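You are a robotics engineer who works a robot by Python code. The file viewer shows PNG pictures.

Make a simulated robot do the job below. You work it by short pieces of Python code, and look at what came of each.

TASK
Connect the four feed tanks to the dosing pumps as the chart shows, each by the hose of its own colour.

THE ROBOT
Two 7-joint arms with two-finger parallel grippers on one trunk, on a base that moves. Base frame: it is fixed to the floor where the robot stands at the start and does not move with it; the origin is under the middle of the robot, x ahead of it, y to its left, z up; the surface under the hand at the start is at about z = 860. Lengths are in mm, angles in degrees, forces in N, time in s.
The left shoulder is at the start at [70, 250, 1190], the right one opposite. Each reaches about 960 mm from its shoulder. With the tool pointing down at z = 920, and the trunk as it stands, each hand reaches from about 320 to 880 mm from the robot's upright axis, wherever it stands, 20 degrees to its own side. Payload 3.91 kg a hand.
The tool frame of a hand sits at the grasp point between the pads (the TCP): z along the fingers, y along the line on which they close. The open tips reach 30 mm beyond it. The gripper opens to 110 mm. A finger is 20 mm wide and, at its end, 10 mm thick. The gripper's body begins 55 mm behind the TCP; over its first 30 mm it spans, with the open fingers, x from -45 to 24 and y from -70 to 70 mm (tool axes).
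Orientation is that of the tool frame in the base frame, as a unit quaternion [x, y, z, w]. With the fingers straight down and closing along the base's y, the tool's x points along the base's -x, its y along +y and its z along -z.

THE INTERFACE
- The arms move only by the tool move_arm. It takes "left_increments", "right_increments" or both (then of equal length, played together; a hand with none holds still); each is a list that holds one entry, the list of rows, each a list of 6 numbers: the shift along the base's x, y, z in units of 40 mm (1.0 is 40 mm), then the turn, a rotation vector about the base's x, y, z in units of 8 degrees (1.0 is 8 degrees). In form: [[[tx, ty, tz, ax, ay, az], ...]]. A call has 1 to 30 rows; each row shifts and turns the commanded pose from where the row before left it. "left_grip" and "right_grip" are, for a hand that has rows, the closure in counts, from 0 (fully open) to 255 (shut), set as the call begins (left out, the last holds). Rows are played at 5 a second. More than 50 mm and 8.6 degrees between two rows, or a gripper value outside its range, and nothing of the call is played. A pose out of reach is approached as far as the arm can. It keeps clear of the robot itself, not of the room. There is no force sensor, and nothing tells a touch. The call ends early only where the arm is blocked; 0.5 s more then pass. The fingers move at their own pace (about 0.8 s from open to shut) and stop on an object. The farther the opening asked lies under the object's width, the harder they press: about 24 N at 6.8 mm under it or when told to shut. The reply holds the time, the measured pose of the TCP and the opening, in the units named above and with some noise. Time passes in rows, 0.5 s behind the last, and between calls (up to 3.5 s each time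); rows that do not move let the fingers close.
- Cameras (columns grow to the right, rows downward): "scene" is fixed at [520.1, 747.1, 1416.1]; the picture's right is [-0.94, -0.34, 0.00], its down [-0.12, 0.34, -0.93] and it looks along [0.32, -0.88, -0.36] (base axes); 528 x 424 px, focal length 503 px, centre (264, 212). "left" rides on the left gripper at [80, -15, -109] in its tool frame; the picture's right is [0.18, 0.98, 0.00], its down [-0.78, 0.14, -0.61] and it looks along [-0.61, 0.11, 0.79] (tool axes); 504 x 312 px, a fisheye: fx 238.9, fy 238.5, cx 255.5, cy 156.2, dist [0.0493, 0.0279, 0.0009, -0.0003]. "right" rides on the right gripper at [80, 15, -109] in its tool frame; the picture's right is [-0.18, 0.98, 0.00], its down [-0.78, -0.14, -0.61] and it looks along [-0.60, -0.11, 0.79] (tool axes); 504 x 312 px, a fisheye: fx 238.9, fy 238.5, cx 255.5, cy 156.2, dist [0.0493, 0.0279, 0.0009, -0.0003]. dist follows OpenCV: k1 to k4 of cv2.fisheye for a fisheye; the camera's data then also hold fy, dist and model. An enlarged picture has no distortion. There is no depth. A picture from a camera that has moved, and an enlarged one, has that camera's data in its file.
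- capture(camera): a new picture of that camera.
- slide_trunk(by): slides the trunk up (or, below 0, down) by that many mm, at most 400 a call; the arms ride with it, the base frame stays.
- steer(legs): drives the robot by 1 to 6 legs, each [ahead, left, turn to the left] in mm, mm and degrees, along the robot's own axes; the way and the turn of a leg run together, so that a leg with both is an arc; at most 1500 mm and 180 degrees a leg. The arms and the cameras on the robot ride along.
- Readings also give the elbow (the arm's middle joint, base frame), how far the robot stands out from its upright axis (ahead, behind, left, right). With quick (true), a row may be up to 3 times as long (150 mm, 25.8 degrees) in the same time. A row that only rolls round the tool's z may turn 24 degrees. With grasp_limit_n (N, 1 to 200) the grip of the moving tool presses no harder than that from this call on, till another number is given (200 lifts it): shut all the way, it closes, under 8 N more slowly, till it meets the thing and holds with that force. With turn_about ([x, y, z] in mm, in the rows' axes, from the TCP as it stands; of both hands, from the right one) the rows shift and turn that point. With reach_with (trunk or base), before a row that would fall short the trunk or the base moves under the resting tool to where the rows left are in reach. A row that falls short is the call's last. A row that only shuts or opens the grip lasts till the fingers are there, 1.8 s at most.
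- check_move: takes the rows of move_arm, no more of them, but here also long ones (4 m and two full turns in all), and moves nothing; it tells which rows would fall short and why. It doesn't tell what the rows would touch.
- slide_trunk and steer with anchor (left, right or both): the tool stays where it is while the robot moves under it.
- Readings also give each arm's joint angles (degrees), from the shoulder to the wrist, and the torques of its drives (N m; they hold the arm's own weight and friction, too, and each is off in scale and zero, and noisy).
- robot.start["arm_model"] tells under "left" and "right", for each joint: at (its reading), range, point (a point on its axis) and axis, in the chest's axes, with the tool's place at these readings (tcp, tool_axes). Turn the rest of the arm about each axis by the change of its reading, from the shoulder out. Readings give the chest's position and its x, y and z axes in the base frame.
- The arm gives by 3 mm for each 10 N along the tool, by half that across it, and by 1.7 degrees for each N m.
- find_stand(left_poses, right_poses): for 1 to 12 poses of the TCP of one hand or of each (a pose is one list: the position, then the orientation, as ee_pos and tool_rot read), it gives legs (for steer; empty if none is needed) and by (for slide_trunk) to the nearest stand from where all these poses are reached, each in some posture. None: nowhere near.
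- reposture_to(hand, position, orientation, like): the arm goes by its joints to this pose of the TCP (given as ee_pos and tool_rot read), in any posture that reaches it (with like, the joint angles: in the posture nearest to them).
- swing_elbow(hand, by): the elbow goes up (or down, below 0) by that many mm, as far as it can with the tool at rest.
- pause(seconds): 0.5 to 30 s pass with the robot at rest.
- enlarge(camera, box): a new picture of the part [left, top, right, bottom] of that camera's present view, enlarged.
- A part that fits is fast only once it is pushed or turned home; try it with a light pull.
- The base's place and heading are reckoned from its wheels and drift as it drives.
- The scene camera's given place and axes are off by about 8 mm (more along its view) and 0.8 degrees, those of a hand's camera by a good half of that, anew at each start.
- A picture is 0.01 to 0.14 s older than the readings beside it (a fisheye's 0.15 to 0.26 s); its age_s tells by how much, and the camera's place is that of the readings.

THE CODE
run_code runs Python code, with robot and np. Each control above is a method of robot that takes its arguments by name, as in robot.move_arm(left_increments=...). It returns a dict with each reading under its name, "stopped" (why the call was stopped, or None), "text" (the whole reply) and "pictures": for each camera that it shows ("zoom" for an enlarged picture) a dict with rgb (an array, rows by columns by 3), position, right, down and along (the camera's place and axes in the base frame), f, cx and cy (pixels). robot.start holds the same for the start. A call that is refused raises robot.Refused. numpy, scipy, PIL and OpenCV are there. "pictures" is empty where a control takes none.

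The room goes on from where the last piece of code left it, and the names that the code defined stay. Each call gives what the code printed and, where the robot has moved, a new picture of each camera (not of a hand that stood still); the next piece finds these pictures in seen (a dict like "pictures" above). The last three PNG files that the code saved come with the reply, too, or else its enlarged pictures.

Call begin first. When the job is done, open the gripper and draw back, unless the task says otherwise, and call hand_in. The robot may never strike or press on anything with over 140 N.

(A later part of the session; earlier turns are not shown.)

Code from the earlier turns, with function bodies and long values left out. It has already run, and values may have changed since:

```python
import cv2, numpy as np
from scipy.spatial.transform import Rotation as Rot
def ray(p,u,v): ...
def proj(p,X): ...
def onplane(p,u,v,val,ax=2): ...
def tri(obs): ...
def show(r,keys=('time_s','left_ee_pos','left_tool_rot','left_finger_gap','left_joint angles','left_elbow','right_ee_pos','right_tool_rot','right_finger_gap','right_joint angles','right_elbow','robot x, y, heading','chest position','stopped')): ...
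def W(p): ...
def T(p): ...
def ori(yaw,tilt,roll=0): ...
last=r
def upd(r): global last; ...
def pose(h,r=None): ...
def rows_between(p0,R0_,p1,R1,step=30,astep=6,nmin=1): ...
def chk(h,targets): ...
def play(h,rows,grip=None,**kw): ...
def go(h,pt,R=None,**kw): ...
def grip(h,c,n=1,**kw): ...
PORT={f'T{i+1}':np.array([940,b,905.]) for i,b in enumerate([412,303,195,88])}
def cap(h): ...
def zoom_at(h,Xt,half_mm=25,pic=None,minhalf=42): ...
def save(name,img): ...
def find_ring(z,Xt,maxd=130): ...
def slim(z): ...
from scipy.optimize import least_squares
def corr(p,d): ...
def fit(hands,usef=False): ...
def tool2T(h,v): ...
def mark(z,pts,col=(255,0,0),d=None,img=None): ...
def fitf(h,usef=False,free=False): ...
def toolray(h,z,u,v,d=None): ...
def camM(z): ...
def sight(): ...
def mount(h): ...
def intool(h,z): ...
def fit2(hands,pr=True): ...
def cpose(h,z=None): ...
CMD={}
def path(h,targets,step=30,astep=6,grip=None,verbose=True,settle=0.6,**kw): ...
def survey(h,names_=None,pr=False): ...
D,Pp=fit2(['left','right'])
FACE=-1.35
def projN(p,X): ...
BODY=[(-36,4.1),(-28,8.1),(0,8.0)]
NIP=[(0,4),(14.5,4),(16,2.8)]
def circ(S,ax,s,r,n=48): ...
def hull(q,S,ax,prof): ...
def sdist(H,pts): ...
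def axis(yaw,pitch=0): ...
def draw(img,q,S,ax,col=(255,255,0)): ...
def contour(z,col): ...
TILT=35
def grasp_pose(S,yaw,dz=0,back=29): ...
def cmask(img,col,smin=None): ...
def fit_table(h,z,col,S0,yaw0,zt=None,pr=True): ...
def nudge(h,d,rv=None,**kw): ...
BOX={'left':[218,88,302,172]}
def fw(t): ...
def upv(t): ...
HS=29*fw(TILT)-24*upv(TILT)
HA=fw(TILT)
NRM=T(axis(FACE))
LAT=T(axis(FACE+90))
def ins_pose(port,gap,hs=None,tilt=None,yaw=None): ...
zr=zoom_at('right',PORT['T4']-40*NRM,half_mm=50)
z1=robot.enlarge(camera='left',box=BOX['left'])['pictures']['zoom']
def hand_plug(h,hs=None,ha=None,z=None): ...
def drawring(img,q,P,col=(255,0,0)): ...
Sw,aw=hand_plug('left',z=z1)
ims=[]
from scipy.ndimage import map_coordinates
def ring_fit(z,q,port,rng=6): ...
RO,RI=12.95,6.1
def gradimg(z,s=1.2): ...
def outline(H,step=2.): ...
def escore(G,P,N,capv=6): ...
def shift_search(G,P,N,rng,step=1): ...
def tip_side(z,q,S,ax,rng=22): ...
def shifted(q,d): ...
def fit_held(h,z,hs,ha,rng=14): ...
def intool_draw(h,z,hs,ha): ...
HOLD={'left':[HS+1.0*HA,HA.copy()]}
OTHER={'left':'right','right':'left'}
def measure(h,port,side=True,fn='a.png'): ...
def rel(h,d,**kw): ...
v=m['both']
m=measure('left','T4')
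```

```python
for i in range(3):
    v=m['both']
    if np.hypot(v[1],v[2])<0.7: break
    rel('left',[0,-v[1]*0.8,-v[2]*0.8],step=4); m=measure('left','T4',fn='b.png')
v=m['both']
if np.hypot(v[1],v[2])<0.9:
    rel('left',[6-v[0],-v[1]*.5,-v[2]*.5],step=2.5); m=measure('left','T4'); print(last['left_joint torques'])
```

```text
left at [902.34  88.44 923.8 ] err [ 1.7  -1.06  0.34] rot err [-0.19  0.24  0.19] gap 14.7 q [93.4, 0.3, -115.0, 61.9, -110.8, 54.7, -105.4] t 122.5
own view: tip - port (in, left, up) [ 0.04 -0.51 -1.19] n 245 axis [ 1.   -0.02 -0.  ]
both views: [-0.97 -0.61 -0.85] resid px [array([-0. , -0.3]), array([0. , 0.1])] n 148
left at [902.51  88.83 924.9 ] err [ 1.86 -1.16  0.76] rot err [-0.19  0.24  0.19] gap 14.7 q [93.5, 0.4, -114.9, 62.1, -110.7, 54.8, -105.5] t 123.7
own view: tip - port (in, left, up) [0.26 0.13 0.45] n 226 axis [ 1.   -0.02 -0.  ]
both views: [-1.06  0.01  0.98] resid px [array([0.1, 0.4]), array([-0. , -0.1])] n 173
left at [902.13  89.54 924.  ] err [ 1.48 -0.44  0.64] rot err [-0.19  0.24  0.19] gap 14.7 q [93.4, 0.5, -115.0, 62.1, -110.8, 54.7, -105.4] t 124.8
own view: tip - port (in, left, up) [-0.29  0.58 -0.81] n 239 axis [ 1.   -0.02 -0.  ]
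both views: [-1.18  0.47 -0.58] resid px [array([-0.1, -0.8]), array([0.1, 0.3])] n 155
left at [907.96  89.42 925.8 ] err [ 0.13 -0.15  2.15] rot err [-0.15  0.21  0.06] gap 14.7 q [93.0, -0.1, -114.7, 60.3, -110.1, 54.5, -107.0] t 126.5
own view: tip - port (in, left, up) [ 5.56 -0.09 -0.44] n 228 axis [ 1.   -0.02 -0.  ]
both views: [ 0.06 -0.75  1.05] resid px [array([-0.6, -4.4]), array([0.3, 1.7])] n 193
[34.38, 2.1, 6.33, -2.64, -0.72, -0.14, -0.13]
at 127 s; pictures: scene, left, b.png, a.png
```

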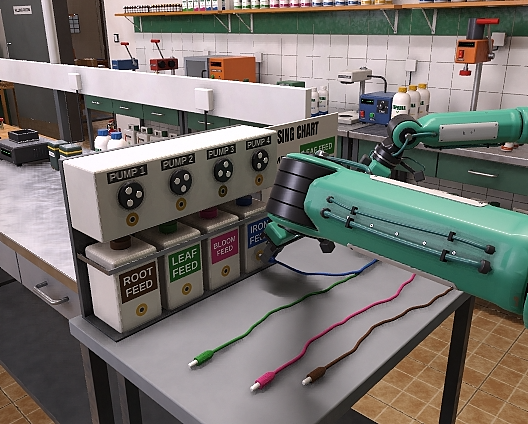

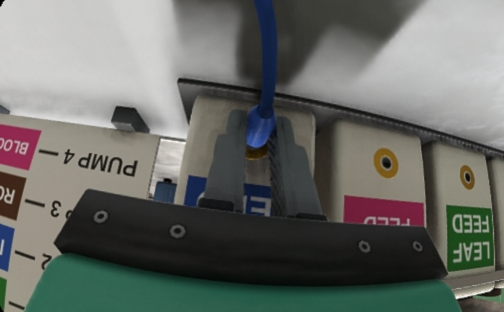

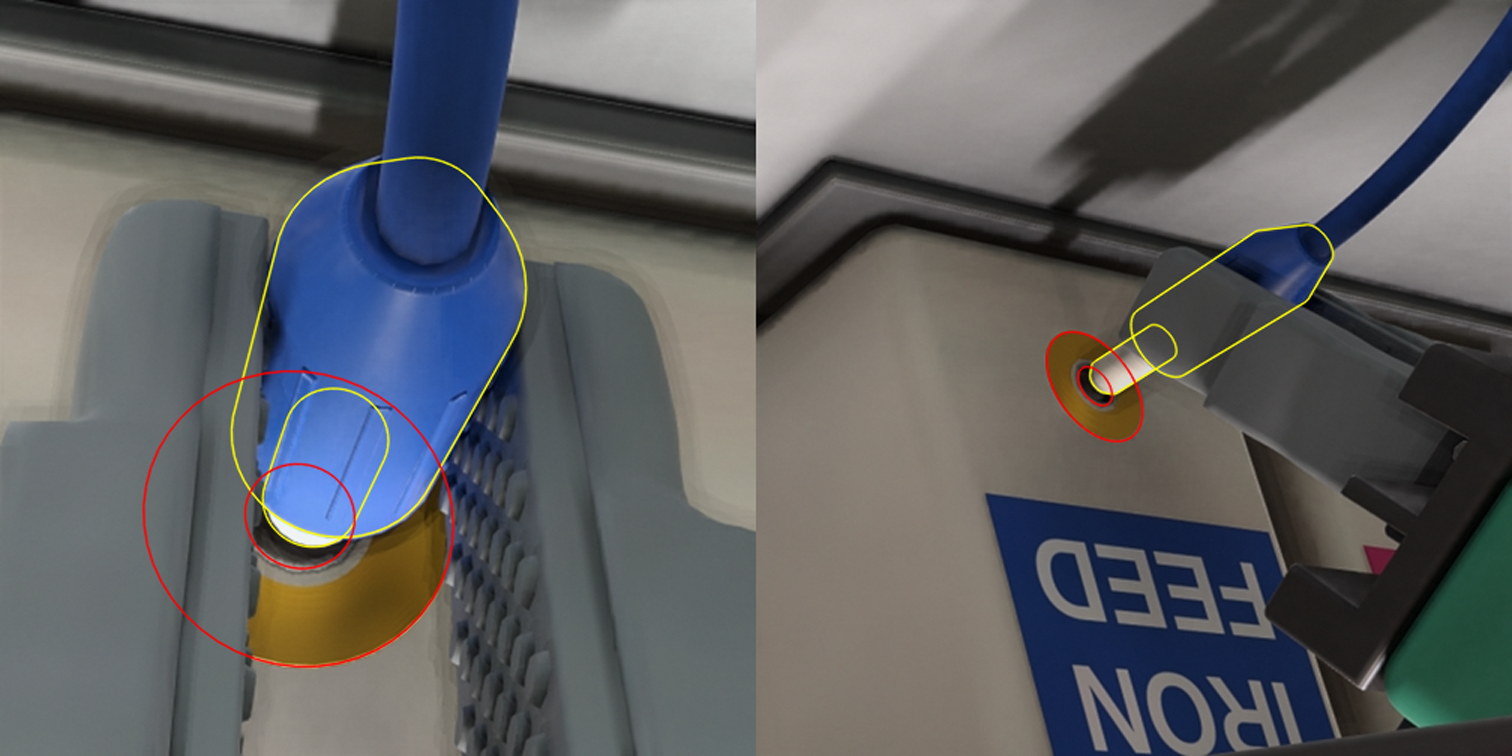

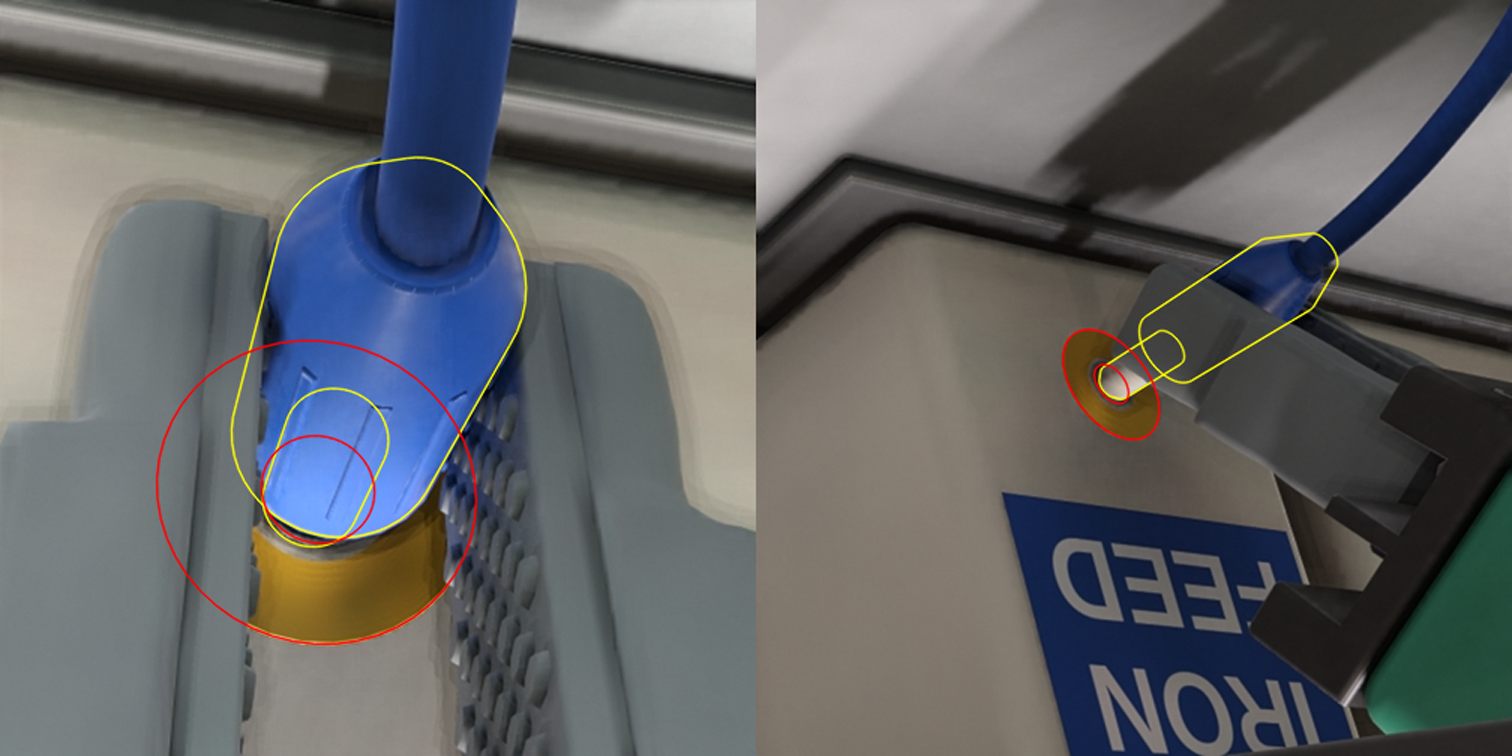

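```python
def look(h,port,side=True):
    hs,ha=HOLD[h]; z=robot.enlarge(camera=h,box=BOX[h])['pictures']['zoom']; q=corr(z,D[h])
    S,ax=hand_plug(h,hs,ha,z); C,n=ring_fit(z,q,port); tip=T(S+16*ax); v=tip-(C if C is not None else PORT[port])
    print('  own: in,left,up',np.array([v@NRM,v@LAT,v[2]]),'n',n,'tq',last[h+'_joint torques'],'gap',last[h+'_finger_gap'])
    im=draw(z['rgb'],q,S,ax)
    if side: im=np.vstack([im,zoom_at(OTHER[h],PORT[port]-12*NRM,half_mm=20,minhalf=32)['rgb']])
    return im
ims=[]
for d in (6,4,3):
    rel('left',[d,0,0],step=2); ims.append(look('left','T4'))
save('a.png',np.hstack(ims))
```

```text
left at [913.29  89.22 924.8 ] err [-0.54 -0.22  1.15] rot err [-0.06  0.37  0.11] gap 14.7 q [92.6, -0.7, -114.4, 58.3, -109.3, 54.5, -108.4] t 128.1
  own: in,left,up [10.89  0.06 -0.45] n 187 tq [35.43, 0.64, 7.01, -3.8, -1.07, -0.87, -0.12] gap 14.7
left at [915.25  88.58 926.  ] err [-2.58 -0.76  2.35] rot err [0.   0.64 0.15] gap 14.7 q [92.4, -1.0, -114.2, 57.4, -108.7, 54.5, -109.4] t 129.7
  own: in,left,up [12.2  -0.25 -0.21] n 129 tq [38.32, 1.68, 7.01, -4.47, -1.78, -1.32, -0.11] gap 14.7
left at [919.68  87.07 923.8 ] err [-1.14 -2.2   0.15] rot err [0.08 0.65 0.29] gap 14.7 q [92.1, -1.4, -114.1, 56.0, -108.4, 54.3, -110.4] t 131.2
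  own: in,left,up [17.28 -0.19 -0.44] n 127 tq [37.83, 1.49, 7.15, -4.29, -1.7, -1.32, -0.07] gap 14.7
at 131 s; pictures: scene, left, a.png
```

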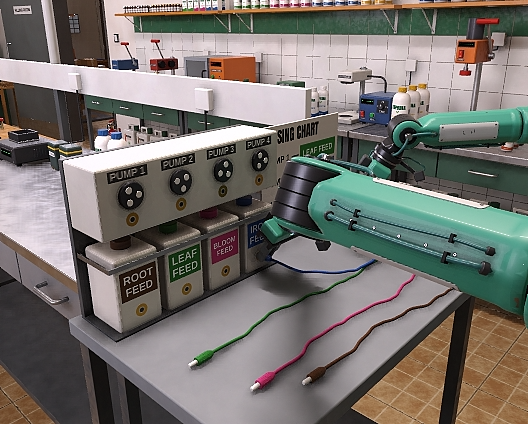

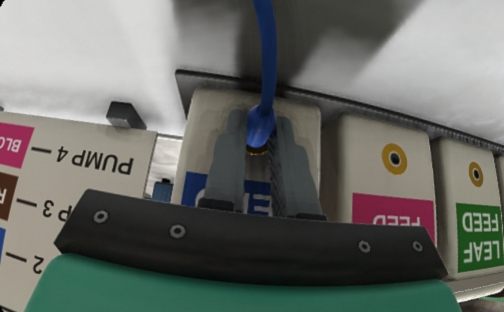

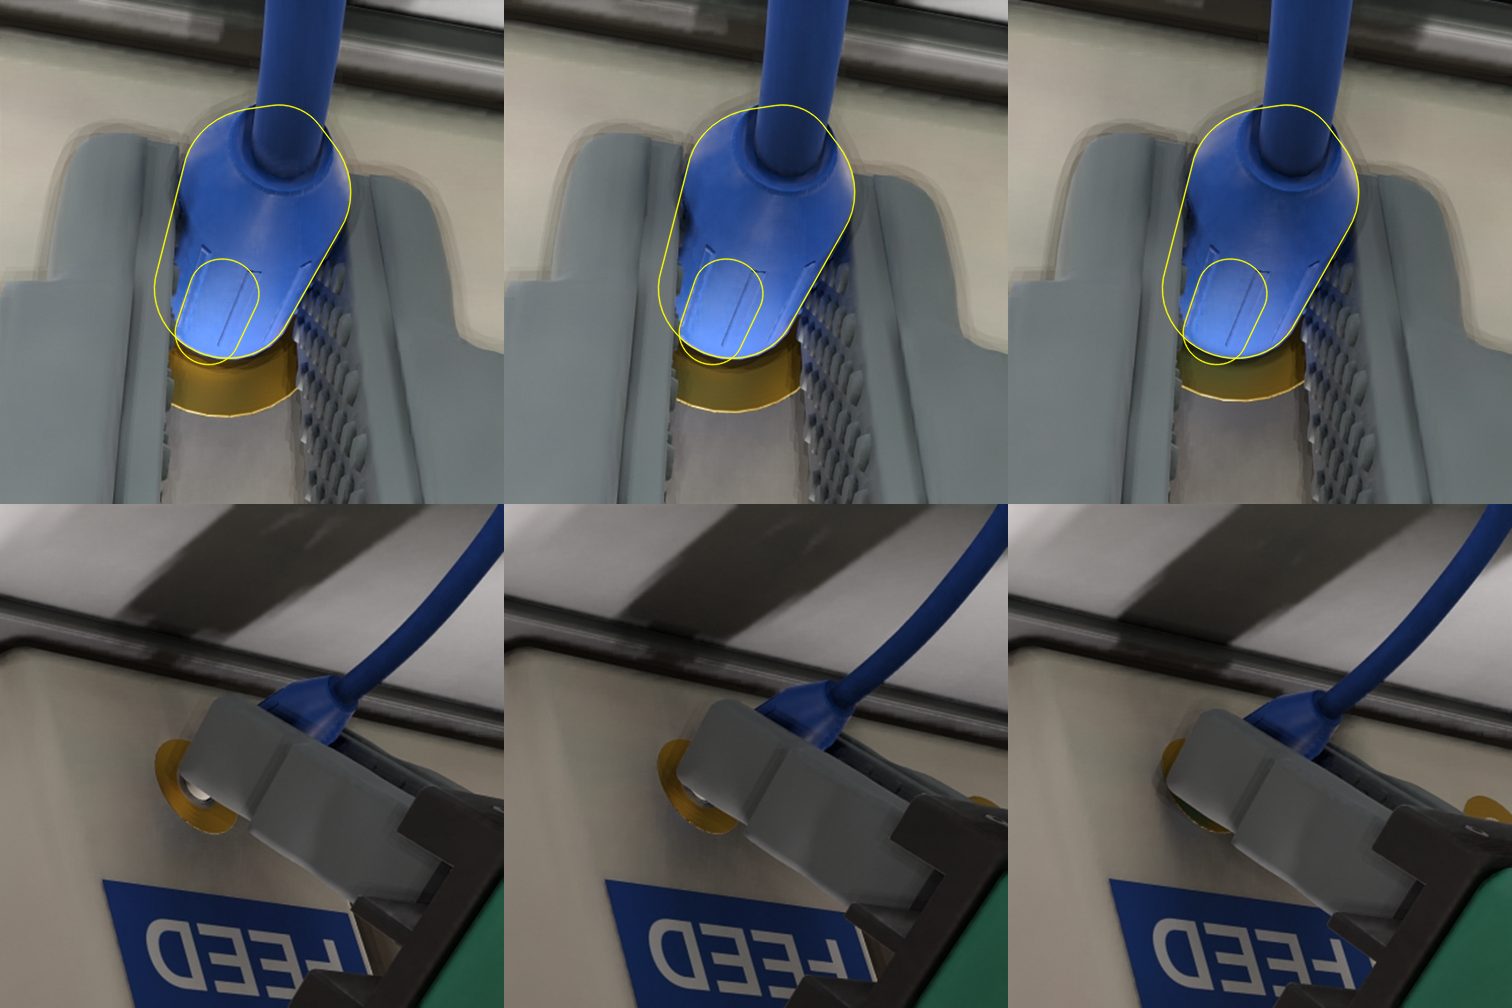

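```python
ims=[]
for d in (1.5,-4.5,-2):
    rel('left',[d,0,0],step=2); ims.append(look('left','T4'))
save('a.png',np.hstack(ims))
```

```text
left at [919.72  86.97 923.7 ] err [-2.61 -2.26  0.05] rot err [0.12 0.4  0.28] gap 14.7 q [92.0, -1.5, -114.0, 55.7, -108.3, 54.3, -110.6] t 132.2
  own: in,left,up [17.37 -0.16 -0.48] n 129 tq [37.36, 1.64, 7.25, -4.99, -1.88, -1.77, -0.16] gap 14.7
left at [919.52  87.22 923.4 ] err [ 1.69 -2.12 -0.25] rot err [-0.2   0.09 -0.07] gap 14.7 q [92.3, -1.0, -114.3, 57.1, -109.2, 53.9, -109.4] t 133.7
  own: in,left,up [17.75 -0.12 -0.5 ] n 127 tq [34.19, 1.44, 7.19, -2.1, -0.4, -0.09, -0.1] gap 14.7
left at [919.48  87.31 923.3 ] err [ 3.66 -2.08 -0.35] rot err [-0.3  -0.18 -0.01] gap 14.7 q [92.4, -0.8, -114.3, 57.5, -109.5, 53.8, -109.0] t 134.7
  own: in,left,up [17.44 -0.15 -0.41] n 128 tq [32.38, 0.98, 6.02, -2.3, -0.01, 0.52, -0.03] gap 14.7
at 135 s; pictures: scene, a.png
```

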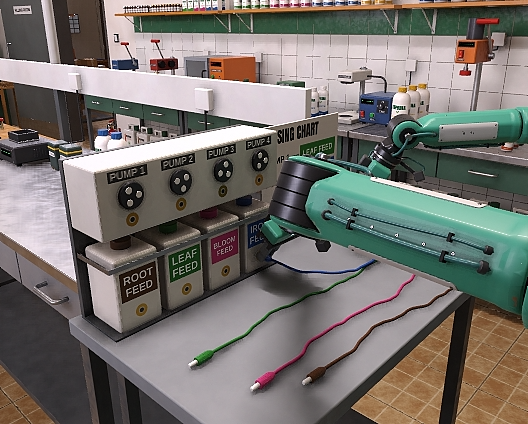

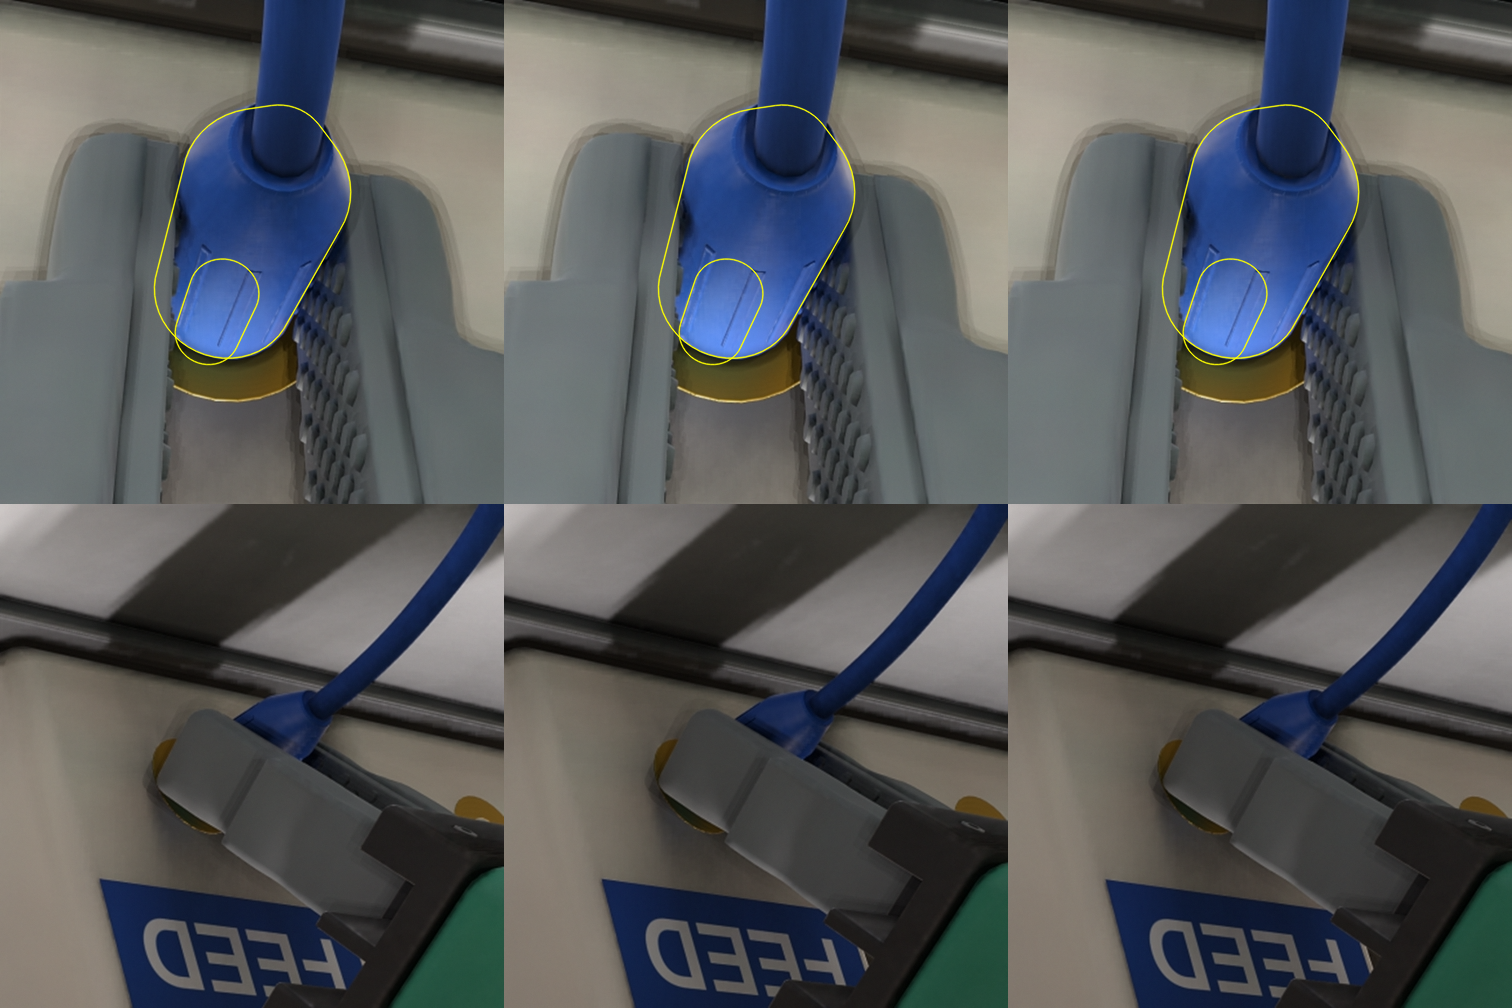

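```python
rel('left',[2,0,0],step=2)
grip('left',165,n=2); upd(robot.pause(seconds=0.5))
rel('left',[-20,0,30],step=10); rel('left',[-60,0,70],step=20)
zr=zoom_at('right',PORT['T4']-15*NRM,half_mm=25); zl=zoom_at('left',PORT['T4']-15*NRM,half_mm=25)
save('a.png',np.hstack([zr['rgb'],zl['rgb']]))
save('b.png',cv2.resize(cap('right')['rgb'],None,fx=2,fy=2))
```

```text
left at [919.52  87.22 923.4 ] err [ 1.69 -2.12 -0.25] rot err [-0.25  0.19  0.03] gap 14.7 q [92.4, -0.9, -114.3, 57.2, -109.2, 54.0, -109.3] t 135.9
left gap 38.5
left at [899.63  88.8  952.8 ] err [ 1.8  -1.01 -0.85] rot err [-0.13  0.1   0.07] gap 38.5 q [95.9, 1.3, -113.6, 64.0, -109.2, 56.7, -106.3] t 139.1
left at [ 841.21   91.43 1025.3 ] err [3.36 0.21 1.65] rot err [-0.13  0.1   0.07] gap 38.5 q [104.2, 6.4, -111.3, 79.9, -108.2, 63.6, -99.1] t 141.2
at 141 s; pictures: scene, left, a.png, b.png
```

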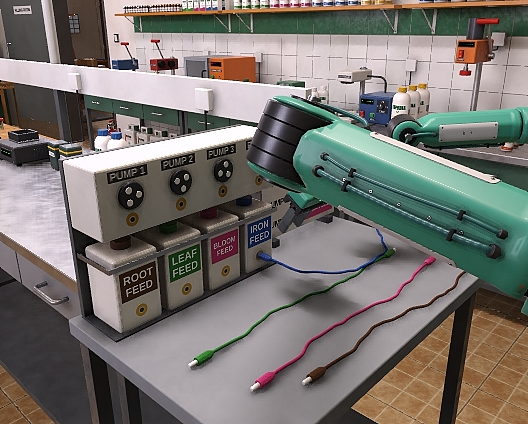

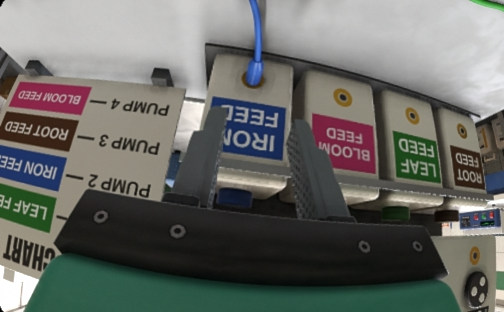

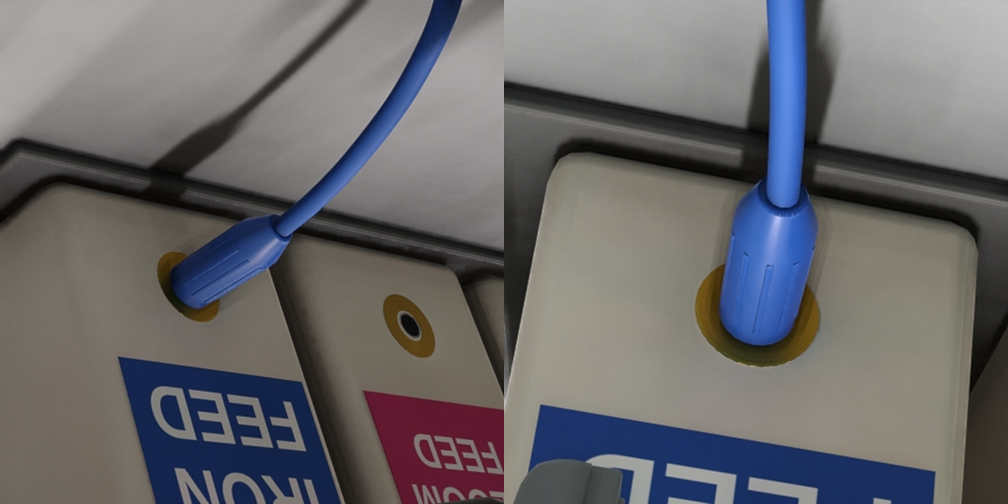

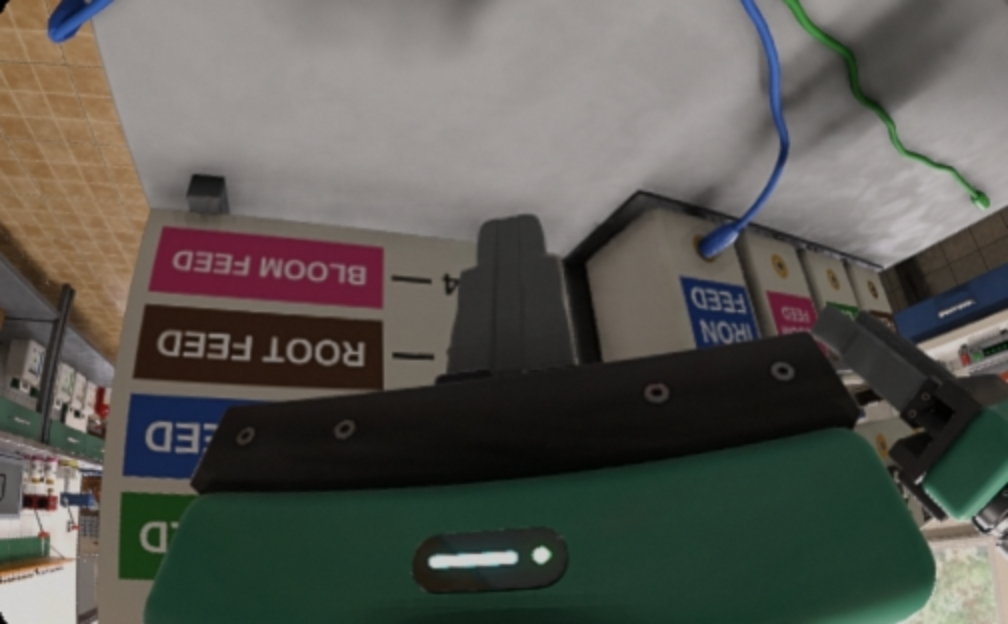

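```python
go('left',[740,330,1080],ori(30,30))
go('right',[700,-170,1130],ori(-10,0),grip=0)
def topview(h,pic=None,z=865,a=(500,1000),b=(-450,520),s=1.2):
    p=corr(pic or cap(h),D[h]) if h!='scene' else (pic or cap(h))
    A,B=np.meshgrid(np.arange(a[1],a[0],-1/s),np.arange(b[1],b[0],-1/s),indexing='ij')
    X=W(np.c_[A.ravel(),B.ravel(),np.full(A.size,z)])-p['position']; x,y,zz=X@p['right'],X@p['down'],X@p['along']
    if p.get('model')=='fisheye':
        r=np.hypot(x,y); t=np.arctan2(r,zz); k=p['dist']; td=t*(1+k[0]*t**2+k[1]*t**4+k[2]*t**6+k[3]*t**8); u=p['cx']+p['f']*td*x/r; v=p['cy']+p['fy']*td*y/r
    else: u=p['cx']+p['f']*x/zz; v=p['cy']+p['f']*y/zz
    im=cv2.remap(p['rgb'],u.reshape(A.shape).astype(np.float32),v.reshape(A.shape).astype(np.float32),cv2.INTER_CUBIC)
    for aa in range(int(np.ceil(a[0]/100)*100),a[1]+1,100):
        y_=int((a[1]-aa)*s); cv2.line(im,(0,y_),(12,y_),(255,255,0),1); cv2.putText(im,str(aa),(14,y_+4),0,0.4,(255,255,0),1)
        for bb in range(int(np.ceil(b[0]/100)*100),b[1]+1,100): cv2.drawMarker(im,(int((b[1]-bb)*s),y_),(255,255,0),cv2.MARKER_CROSS,6,1)
    for bb in range(int(np.ceil(b[0]/100)*100),b[1]+1,100): cv2.putText(im,str(bb),(int((b[1]-bb)*s)-12,im.shape[0]-4),0,0.4,(255,255,0),1)
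    return im
save('a.png',topview('right'))
zb=zoom_at('right',[850,-330,860],half_mm=70); save('b.png',zb['rgb'])
```

```text
left at [ 740.81  330.64 1081.1 ] err [0.81 0.64 1.1 ] rot err [-0.13  0.06 -0.23] gap 38.5 q [117.3, 34.5, -115.2, 108.8, -101.5, 80.3, -76.4] t 144.1
right at [ 699.23 -176.87 1129.6 ] err [-0.77 -6.87 -0.4 ] rot err [-0.33 -0.15 -0.21] gap 110.0 q [110.5, 54.6, -97.7, 99.3, -77.3, 97.0, -125.4] t 146.9
at 147 s; pictures: scene, right, left, a.png, b.png
```

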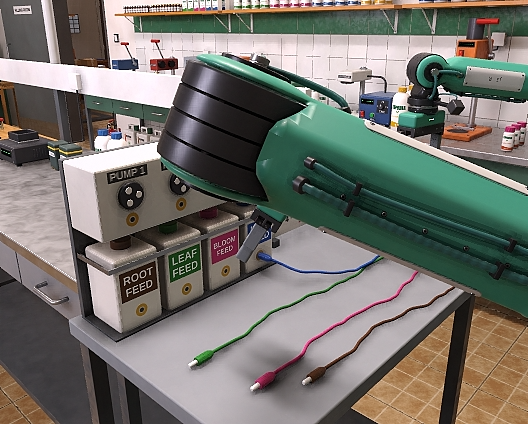

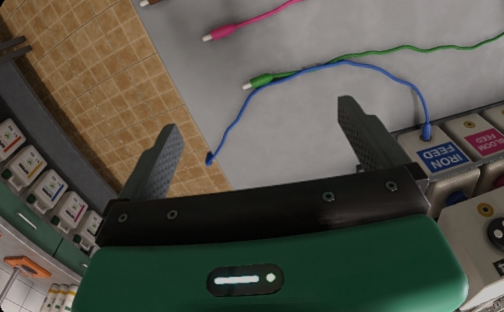

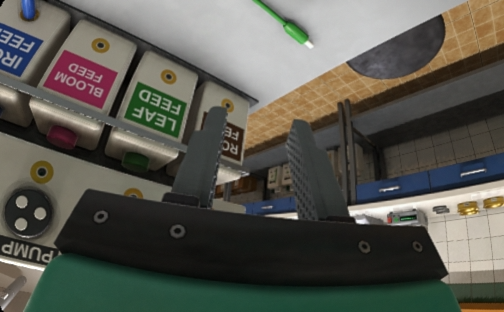

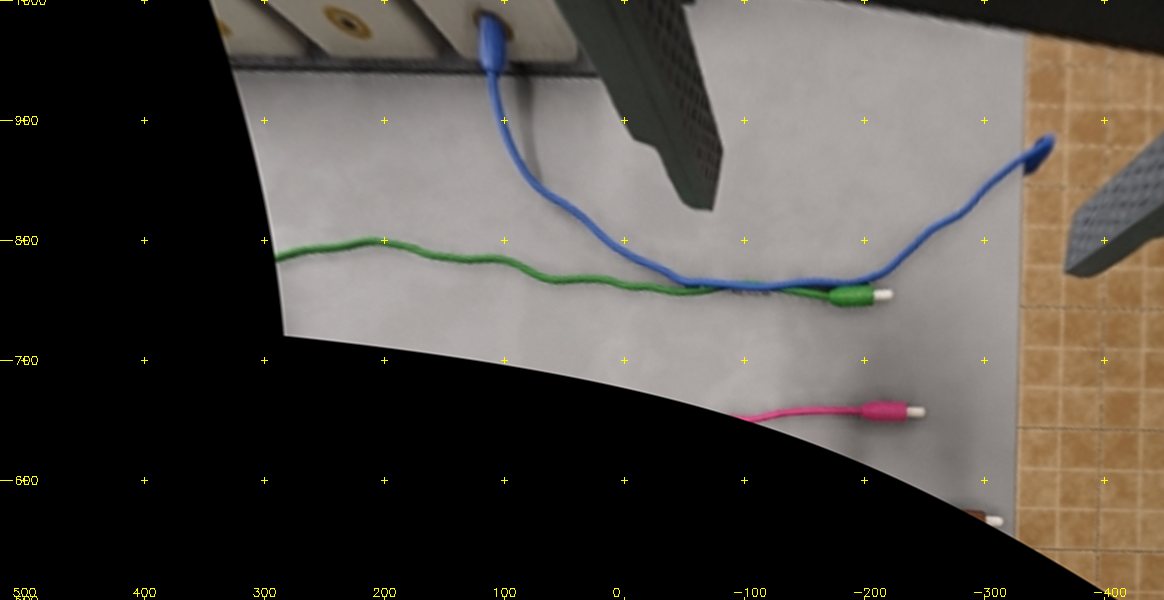

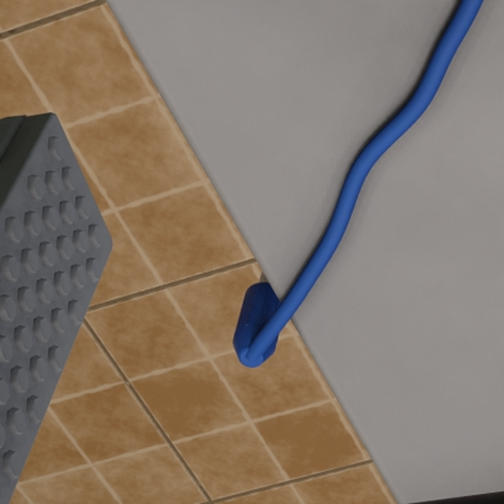

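```python
ZT=867.5
def sightplug(h,col,S0,yaw0,half=40):
    z=zoom_at(h,np.array(S0)-14*T(axis(yaw0)),half_mm=half); return fit_table(h,z,col,S0,yaw0)
def servo(h,pt,R=None,**kw):
    """move so that the camera-derived TCP comes to pt"""
    p,_=cpose(h); p2,_=pose(h); d=np.array(pt)-T((p+p2)/2); return go(h,T(CMD[h][0])+d,R,**kw)
go('left',[800,410,990],ori(20,0),grip=150)
S,yw,im=sightplug('left','green',[790,428,ZT],89)
pg,Rg=grasp_pose(S,yw)
path('left',[(pg+[0,0,70],Rg),(pg+[0,0,25],Rg)],step=20)
S2,y2,im2=sightplug('left','green',S,yw,30)
print(T(cpose('left')[0])-pg)
save('a.png',np.hstack([im,im2]))
```

```text
left at [801.8  410.08 991.9 ] err [1.8  0.08 1.9 ] rot err [-0.07 -0.15  0.31] gap 45.6 q [103.3, 38.8, -112.0, 82.3, -78.0, 77.8, -119.3] t 149.2
green shoulder [789.32 426.21 867.5 ] yaw 88.6 n 473 mean -1.21 rms 1.06
left at [791.26 397.35 919.7 ] err [2.63 0.14 3.2 ] rot err [ 0.34 -0.07  0.27] gap 45.6 q [101.8, 21.5, -127.3, 80.4, -93.7, 88.6, -34.2] t 153.4
green shoulder [788.34 425.56 867.5 ] yaw 90.5 n 315 mean -0.61 rms 2.49
[ 1.92  0.3  27.76]
at 153 s; pictures: scene, left, a.png
```

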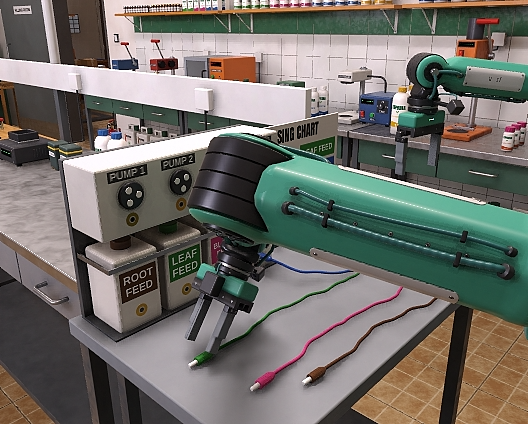

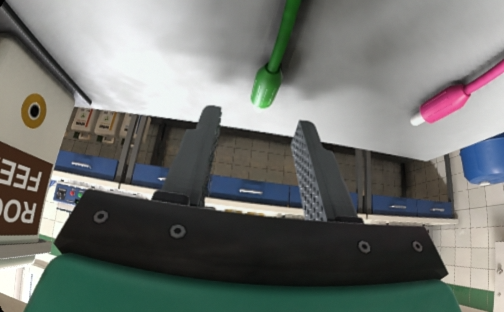

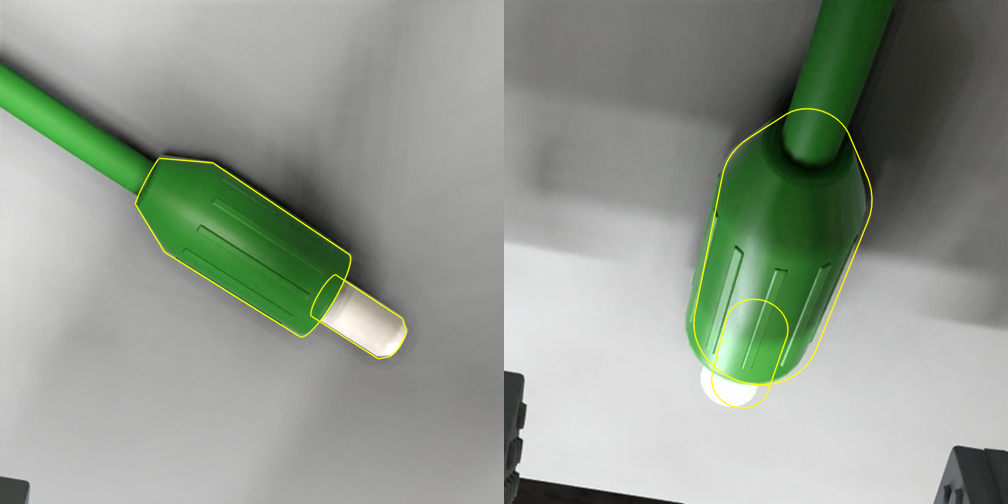

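```python
def take(h,S,yw,dz=0):
    pg,Rg=grasp_pose(S,yw,dz=dz)
    servo(h,pg+[0,0,9],Rg,step=8); servo(h,pg,Rg,step=5)
    p=T((cpose(h)[0]+pose(h)[0])/2); print('at grasp, off by',p-pg)
    if p[2]-pg[2]>1.5: nudge(h,[0,0,-(p[2]-pg[2])*0.8])
    grip(h,255,n=3); upd(robot.pause(seconds=0.6))
    z0=robot.enlarge(camera=h,box=BOX[h])['pictures']['zoom']
    nudge(h,[0,0,30],step=10)
    z1=robot.enlarge(camera=h,box=BOX[h])['pictures']['zoom']
    HOLD[h]=[HS.copy(),HA.copy()]; HOLD[h][0]=fit_held(h,z1,*HOLD[h],rng=22); print('held at',HOLD[h][0]@HA,HOLD[h][0][1],HOLD[h][0]@upv(TILT))
    save('a.png',cv2.resize(np.hstack([z0['rgb'],intool_draw(h,z1,*HOLD[h])]),None,fx=1.5,fy=1.5,interpolation=cv2.INTER_CUBIC))
take('left',[789.5,427,ZT],88.7)
```

```text
left at [788.82 397.28 898.7 ] err [ 2.25 -0.52  1.18] rot err [ 0.34 -0.07  0.19] gap 45.6 q [97.9, 22.2, -124.3, 79.7, -97.3, 89.6, -33.6] t 154.9
left at [789.02 397.89 891.6 ] err [ 3.1  -0.58  1.62] rot err [ 0.34 -0.07  0.19] gap 45.6 q [97.3, 22.1, -124.5, 79.3, -97.7, 89.1, -33.5] t 156.2
at grasp, off by [0.08 0.01 0.05]
left gap 14.8
left at [789.27 398.63 921.7 ] err [3.35 0.16 1.72] rot err [0.4  0.02 0.22] gap 14.8 q [99.9, 23.1, -123.6, 81.1, -96.6, 91.3, -34.2] t 159.6
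held shift px 4.0 -8.0 mm [0.55 0.33 0.79]
held at 28.999999999999996 0.3250123121677792 -24.963737782660637
at 160 s; pictures: scene, left, a.png
```

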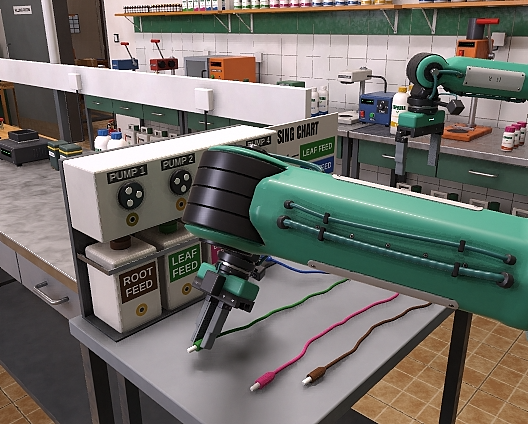

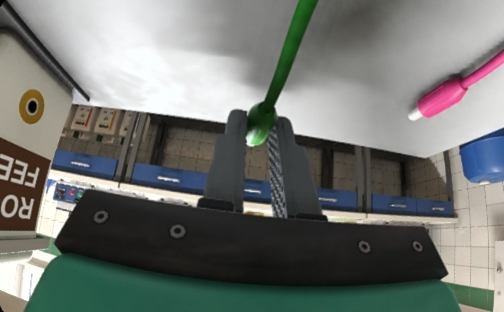

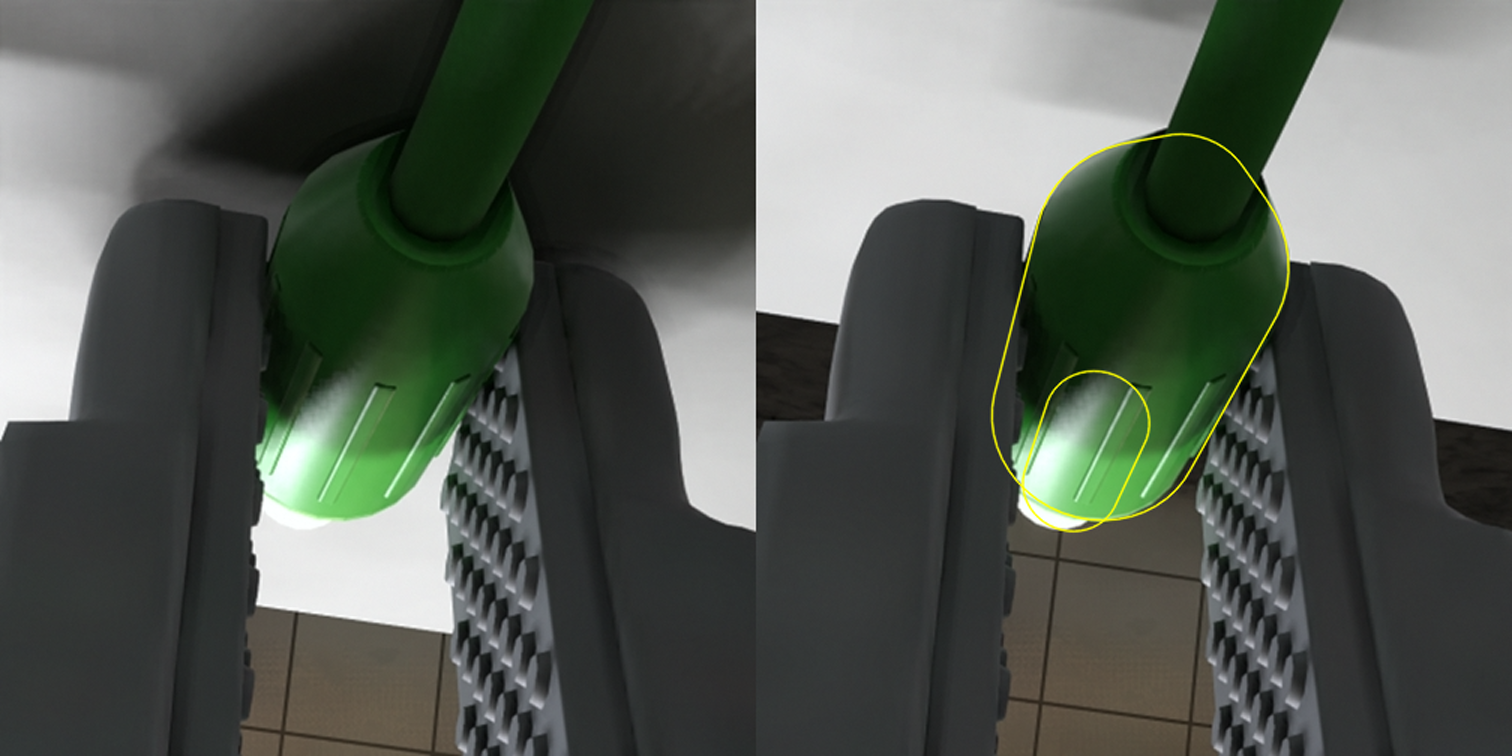

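```python
from scipy.optimize import minimize
def escore2(G,P,N):
    g=np.stack([map_coordinates(G[0][...,c],[P[:,1],P[:,0]],order=1,mode='nearest')*N[:,0]+map_coordinates(G[1][...,c],[P[:,1],P[:,0]],order=1,mode='nearest')*N[:,1] for c in range(3)],1)
    return np.log1p(np.linalg.norm(g,axis=1)/2).mean()
def refine_held(h,z=None,tilt=None):
    z=z or robot.enlarge(camera=h,box=BOX[h])['pictures']['zoom']; q=corr(intool(h,z),D[h]); hs0,ha0=HOLD[h]
    ey=np.array([0,1.,0]); eu=np.cross(ha0,ey); eu/=np.linalg.norm(eu); ey=np.cross(eu,ha0)
    if eu@upv(TILT)<0: eu=-eu
    def mk(x):
        ha=ha0+np.radians(x[2])*ey+np.radians(x[3])*eu; ha/=np.linalg.norm(ha); return hs0-17*ha0+x[0]*ey+x[1]*eu+17*ha,ha
    def cost(x,G):
        hs,ha=mk(x); H=hull(q,hs,ha,BODY); P,N=outline(H); Pn,Nn=outline(hull(q,hs,ha,NIP)); k=sdist(H,Pn)>1
        t=proj(q,hs)-proj(q,hs-36*ha); t/=np.linalg.norm(t); front=N@t>0.55; rear=(N@t<-0.1)&(N@t>-0.85)
        s=escore2(G,P[front],N[front])+escore2(G,P[rear],N[rear])+(0.6*escore2(G,Pn[k],Nn[k]) if k.sum()>3 else 0)
        return -s+0.01*x[3]**2+0.003*x[2]**2
    x=np.zeros(4)
    for s in (3,1.3):
        G=gradimg(z,s); x=minimize(cost,x,args=(G,),method='Nelder-Mead',options=dict(initial_simplex=np.vstack([x,x+np.diag([.3,.3,1,1])]),xatol=0.01,fatol=1e-4,maxfev=300)).x
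    HOLD[h]=list(mk(x)); hs,ha=HOLD[h]
    print('refine',x,'-> held fwd %.1f side %.2f up %.1f yaw %.1f pitch %.1f'%(hs@HA,hs[1],hs@upv(TILT),np.degrees(ha[1]),np.degrees(ha@upv(TILT))))
    return intool_draw(h,z,hs,ha)
def ins_pose(h,port,gap):
    hs,ha=HOLD[h]; R=ori(FACE,TILT); a=R.apply(ha); v=np.cross(a,W(NRM)); R=Rot.from_rotvec(v)*R
    return PORT[port]-gap*NRM-T(R.apply(hs)),R
p,R=ins_pose('left','T2',65)
path('left',[([810,385,945],ori(60,TILT)),([835,345,945],ori(25,TILT)),(p+[0,0,4],R)],step=15,astep=5)
go('right',[835,50,1000],ori(42,35),grip=255)
save('b.png',cv2.resize(refine_held('left'),None,fx=1.5,fy=1.5,interpolation=cv2.INTER_CUBIC))
m=measure('left','T2')
```

```text
left at [861.47 311.83 932.2 ] err [1.61 1.54 2.7 ] rot err [-0.1  -0.26  0.17] gap 14.7 q [103.3, 28.5, -125.2, 90.2, -116.8, 46.4, -102.0] t 164.4
right at [ 833.34   46.64 1001.3 ] err [-1.66 -3.36  1.3 ] rot err [ 0.2  -0.04 -0.42] gap 0.0 q [88.7, 35.6, -94.1, 91.7, -101.9, 51.2, -161.5] t 168.2
refine [-0.14 -0.1  -0.44  0.41] -> held fwd 29.0 side 0.05 up -24.9 yaw -0.4 pitch 0.4
own view: tip - port (in, left, up) [-47.77   1.82   5.33] n 242 axis [ 1.   -0.03  0.01]
both views: [-48.69   1.7    5.45] resid px [array([-0.1, -1.8]), array([0. , 0.7])] n 134
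at 168 s; pictures: scene, right, left, b.png, a.png
```

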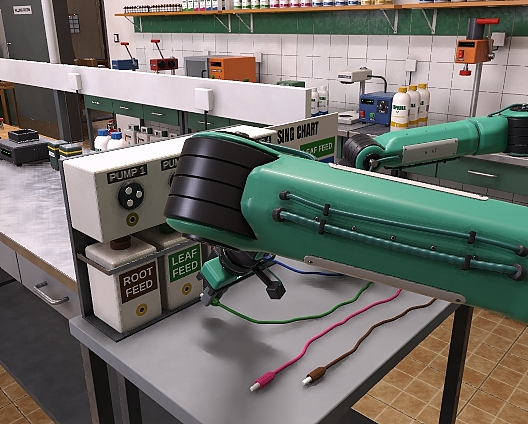

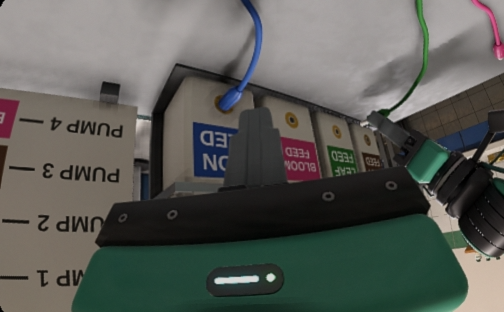

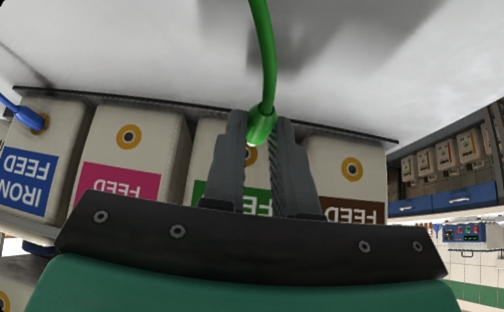

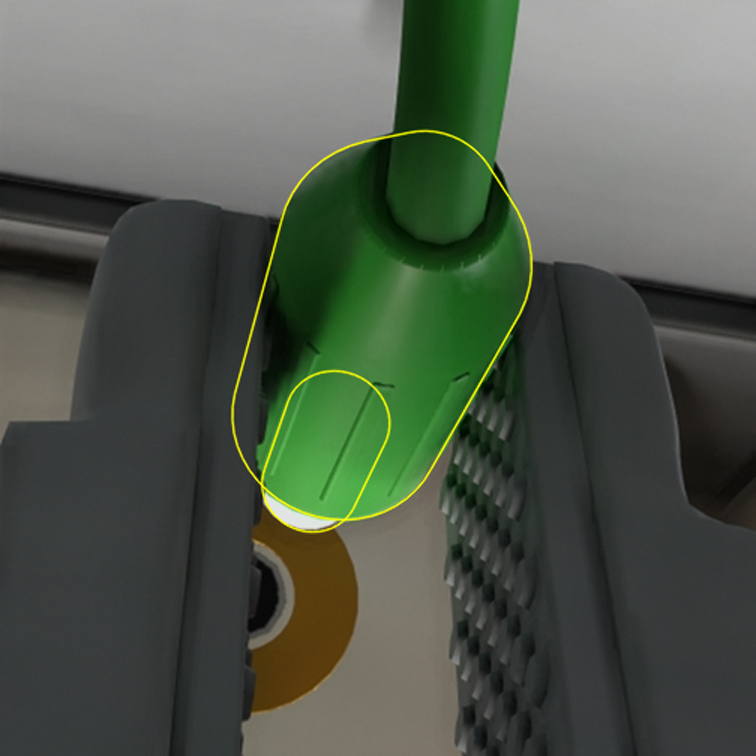

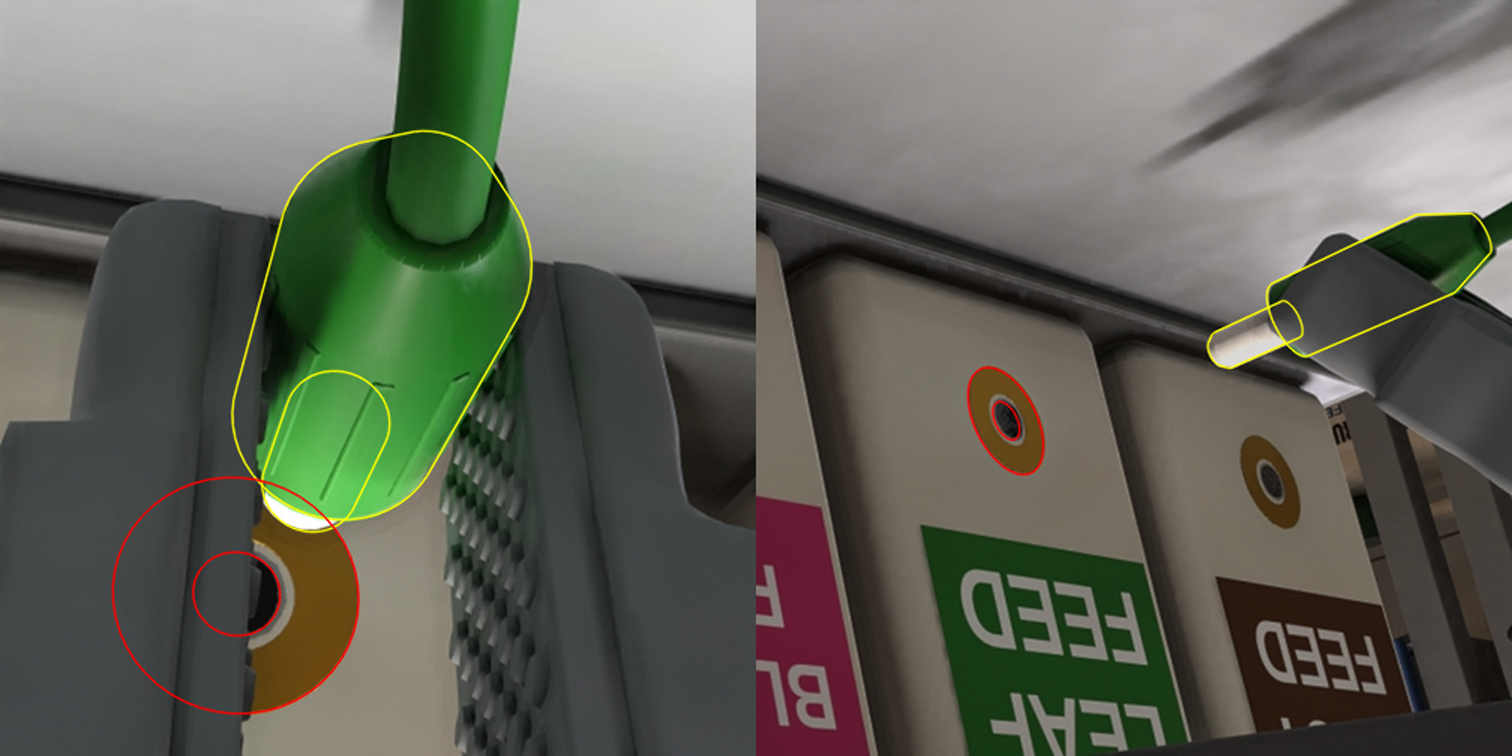

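```python
def align(h,port,side=True):
    key='both' if side else 'own'
    m=measure(h,port,side,fn='b.png'); v=m[key]
    if v[0]<-14:
        rel(h,[-10-v[0],-v[1],-v[2]],step=8,verbose=False); v=measure(h,port,side,fn='b.png')[key]
    rel(h,[-3.5-v[0],-v[1],-v[2]],step=4,verbose=False); v=measure(h,port,side,fn='b.png')[key]
    for i in range(4):
        if np.hypot(v[1],v[2])<0.75: break
        rel(h,[0,-v[1]*0.7,-v[2]*0.7],step=4,verbose=False); v=measure(h,port,side,fn='b.png')[key]
    return v
v=align('left','T2')
if np.hypot(v[1],v[2])<1.0:
    rel('left',[6-v[0],-v[1]*.5,-v[2]*.5],step=2.5); save('a.png',look('left','T2'))
```

```text
own view: tip - port (in, left, up) [-47.77   1.82   5.33] n 242 axis [ 1.   -0.03  0.01]
both views: [-48.69   1.7    5.45] resid px [array([-0.1, -1.7]), array([0. , 0.7])] n 134
own view: tip - port (in, left, up) [-9.83 -0.61  0.37] n 314 axis [ 1.   -0.03  0.01]
both views: [-8.66 -0.5  -0.06] resid px [array([0. , 0.1]), array([-0., -0.])] n 167
own view: tip - port (in, left, up) [-4.4  -1.63 -0.3 ] n 270 axis [ 1.   -0.03  0.01]
both views: [-4.65 -1.65 -0.2 ] resid px [array([0. , 0.1]), array([-0., -0.])] n 177
own view: tip - port (in, left, up) [-4.4  -0.19 -0.52] n 280 axis [ 1.   -0.03  0.01]
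both views: [-4.47 -0.21 -0.58] resid px [array([-0. , -0.7]), array([0. , 0.3])] n 145
left at [913.31 308.49 925.8 ] err [-0.85 -0.59  1.26] rot err [-0.14 -0.01  0.18] gap 14.7 q [99.4, 23.9, -123.7, 77.3, -110.4, 43.4, -111.2] t 175.0
  own: in,left,up [ 4.95  0.32 -0.07] n 221 tq [34.11, -1.84, 8.08, -2.59, -0.58, -0.55, -0.07] gap 14.7
at 175 s; pictures: scene, left, b.png, a.png
```

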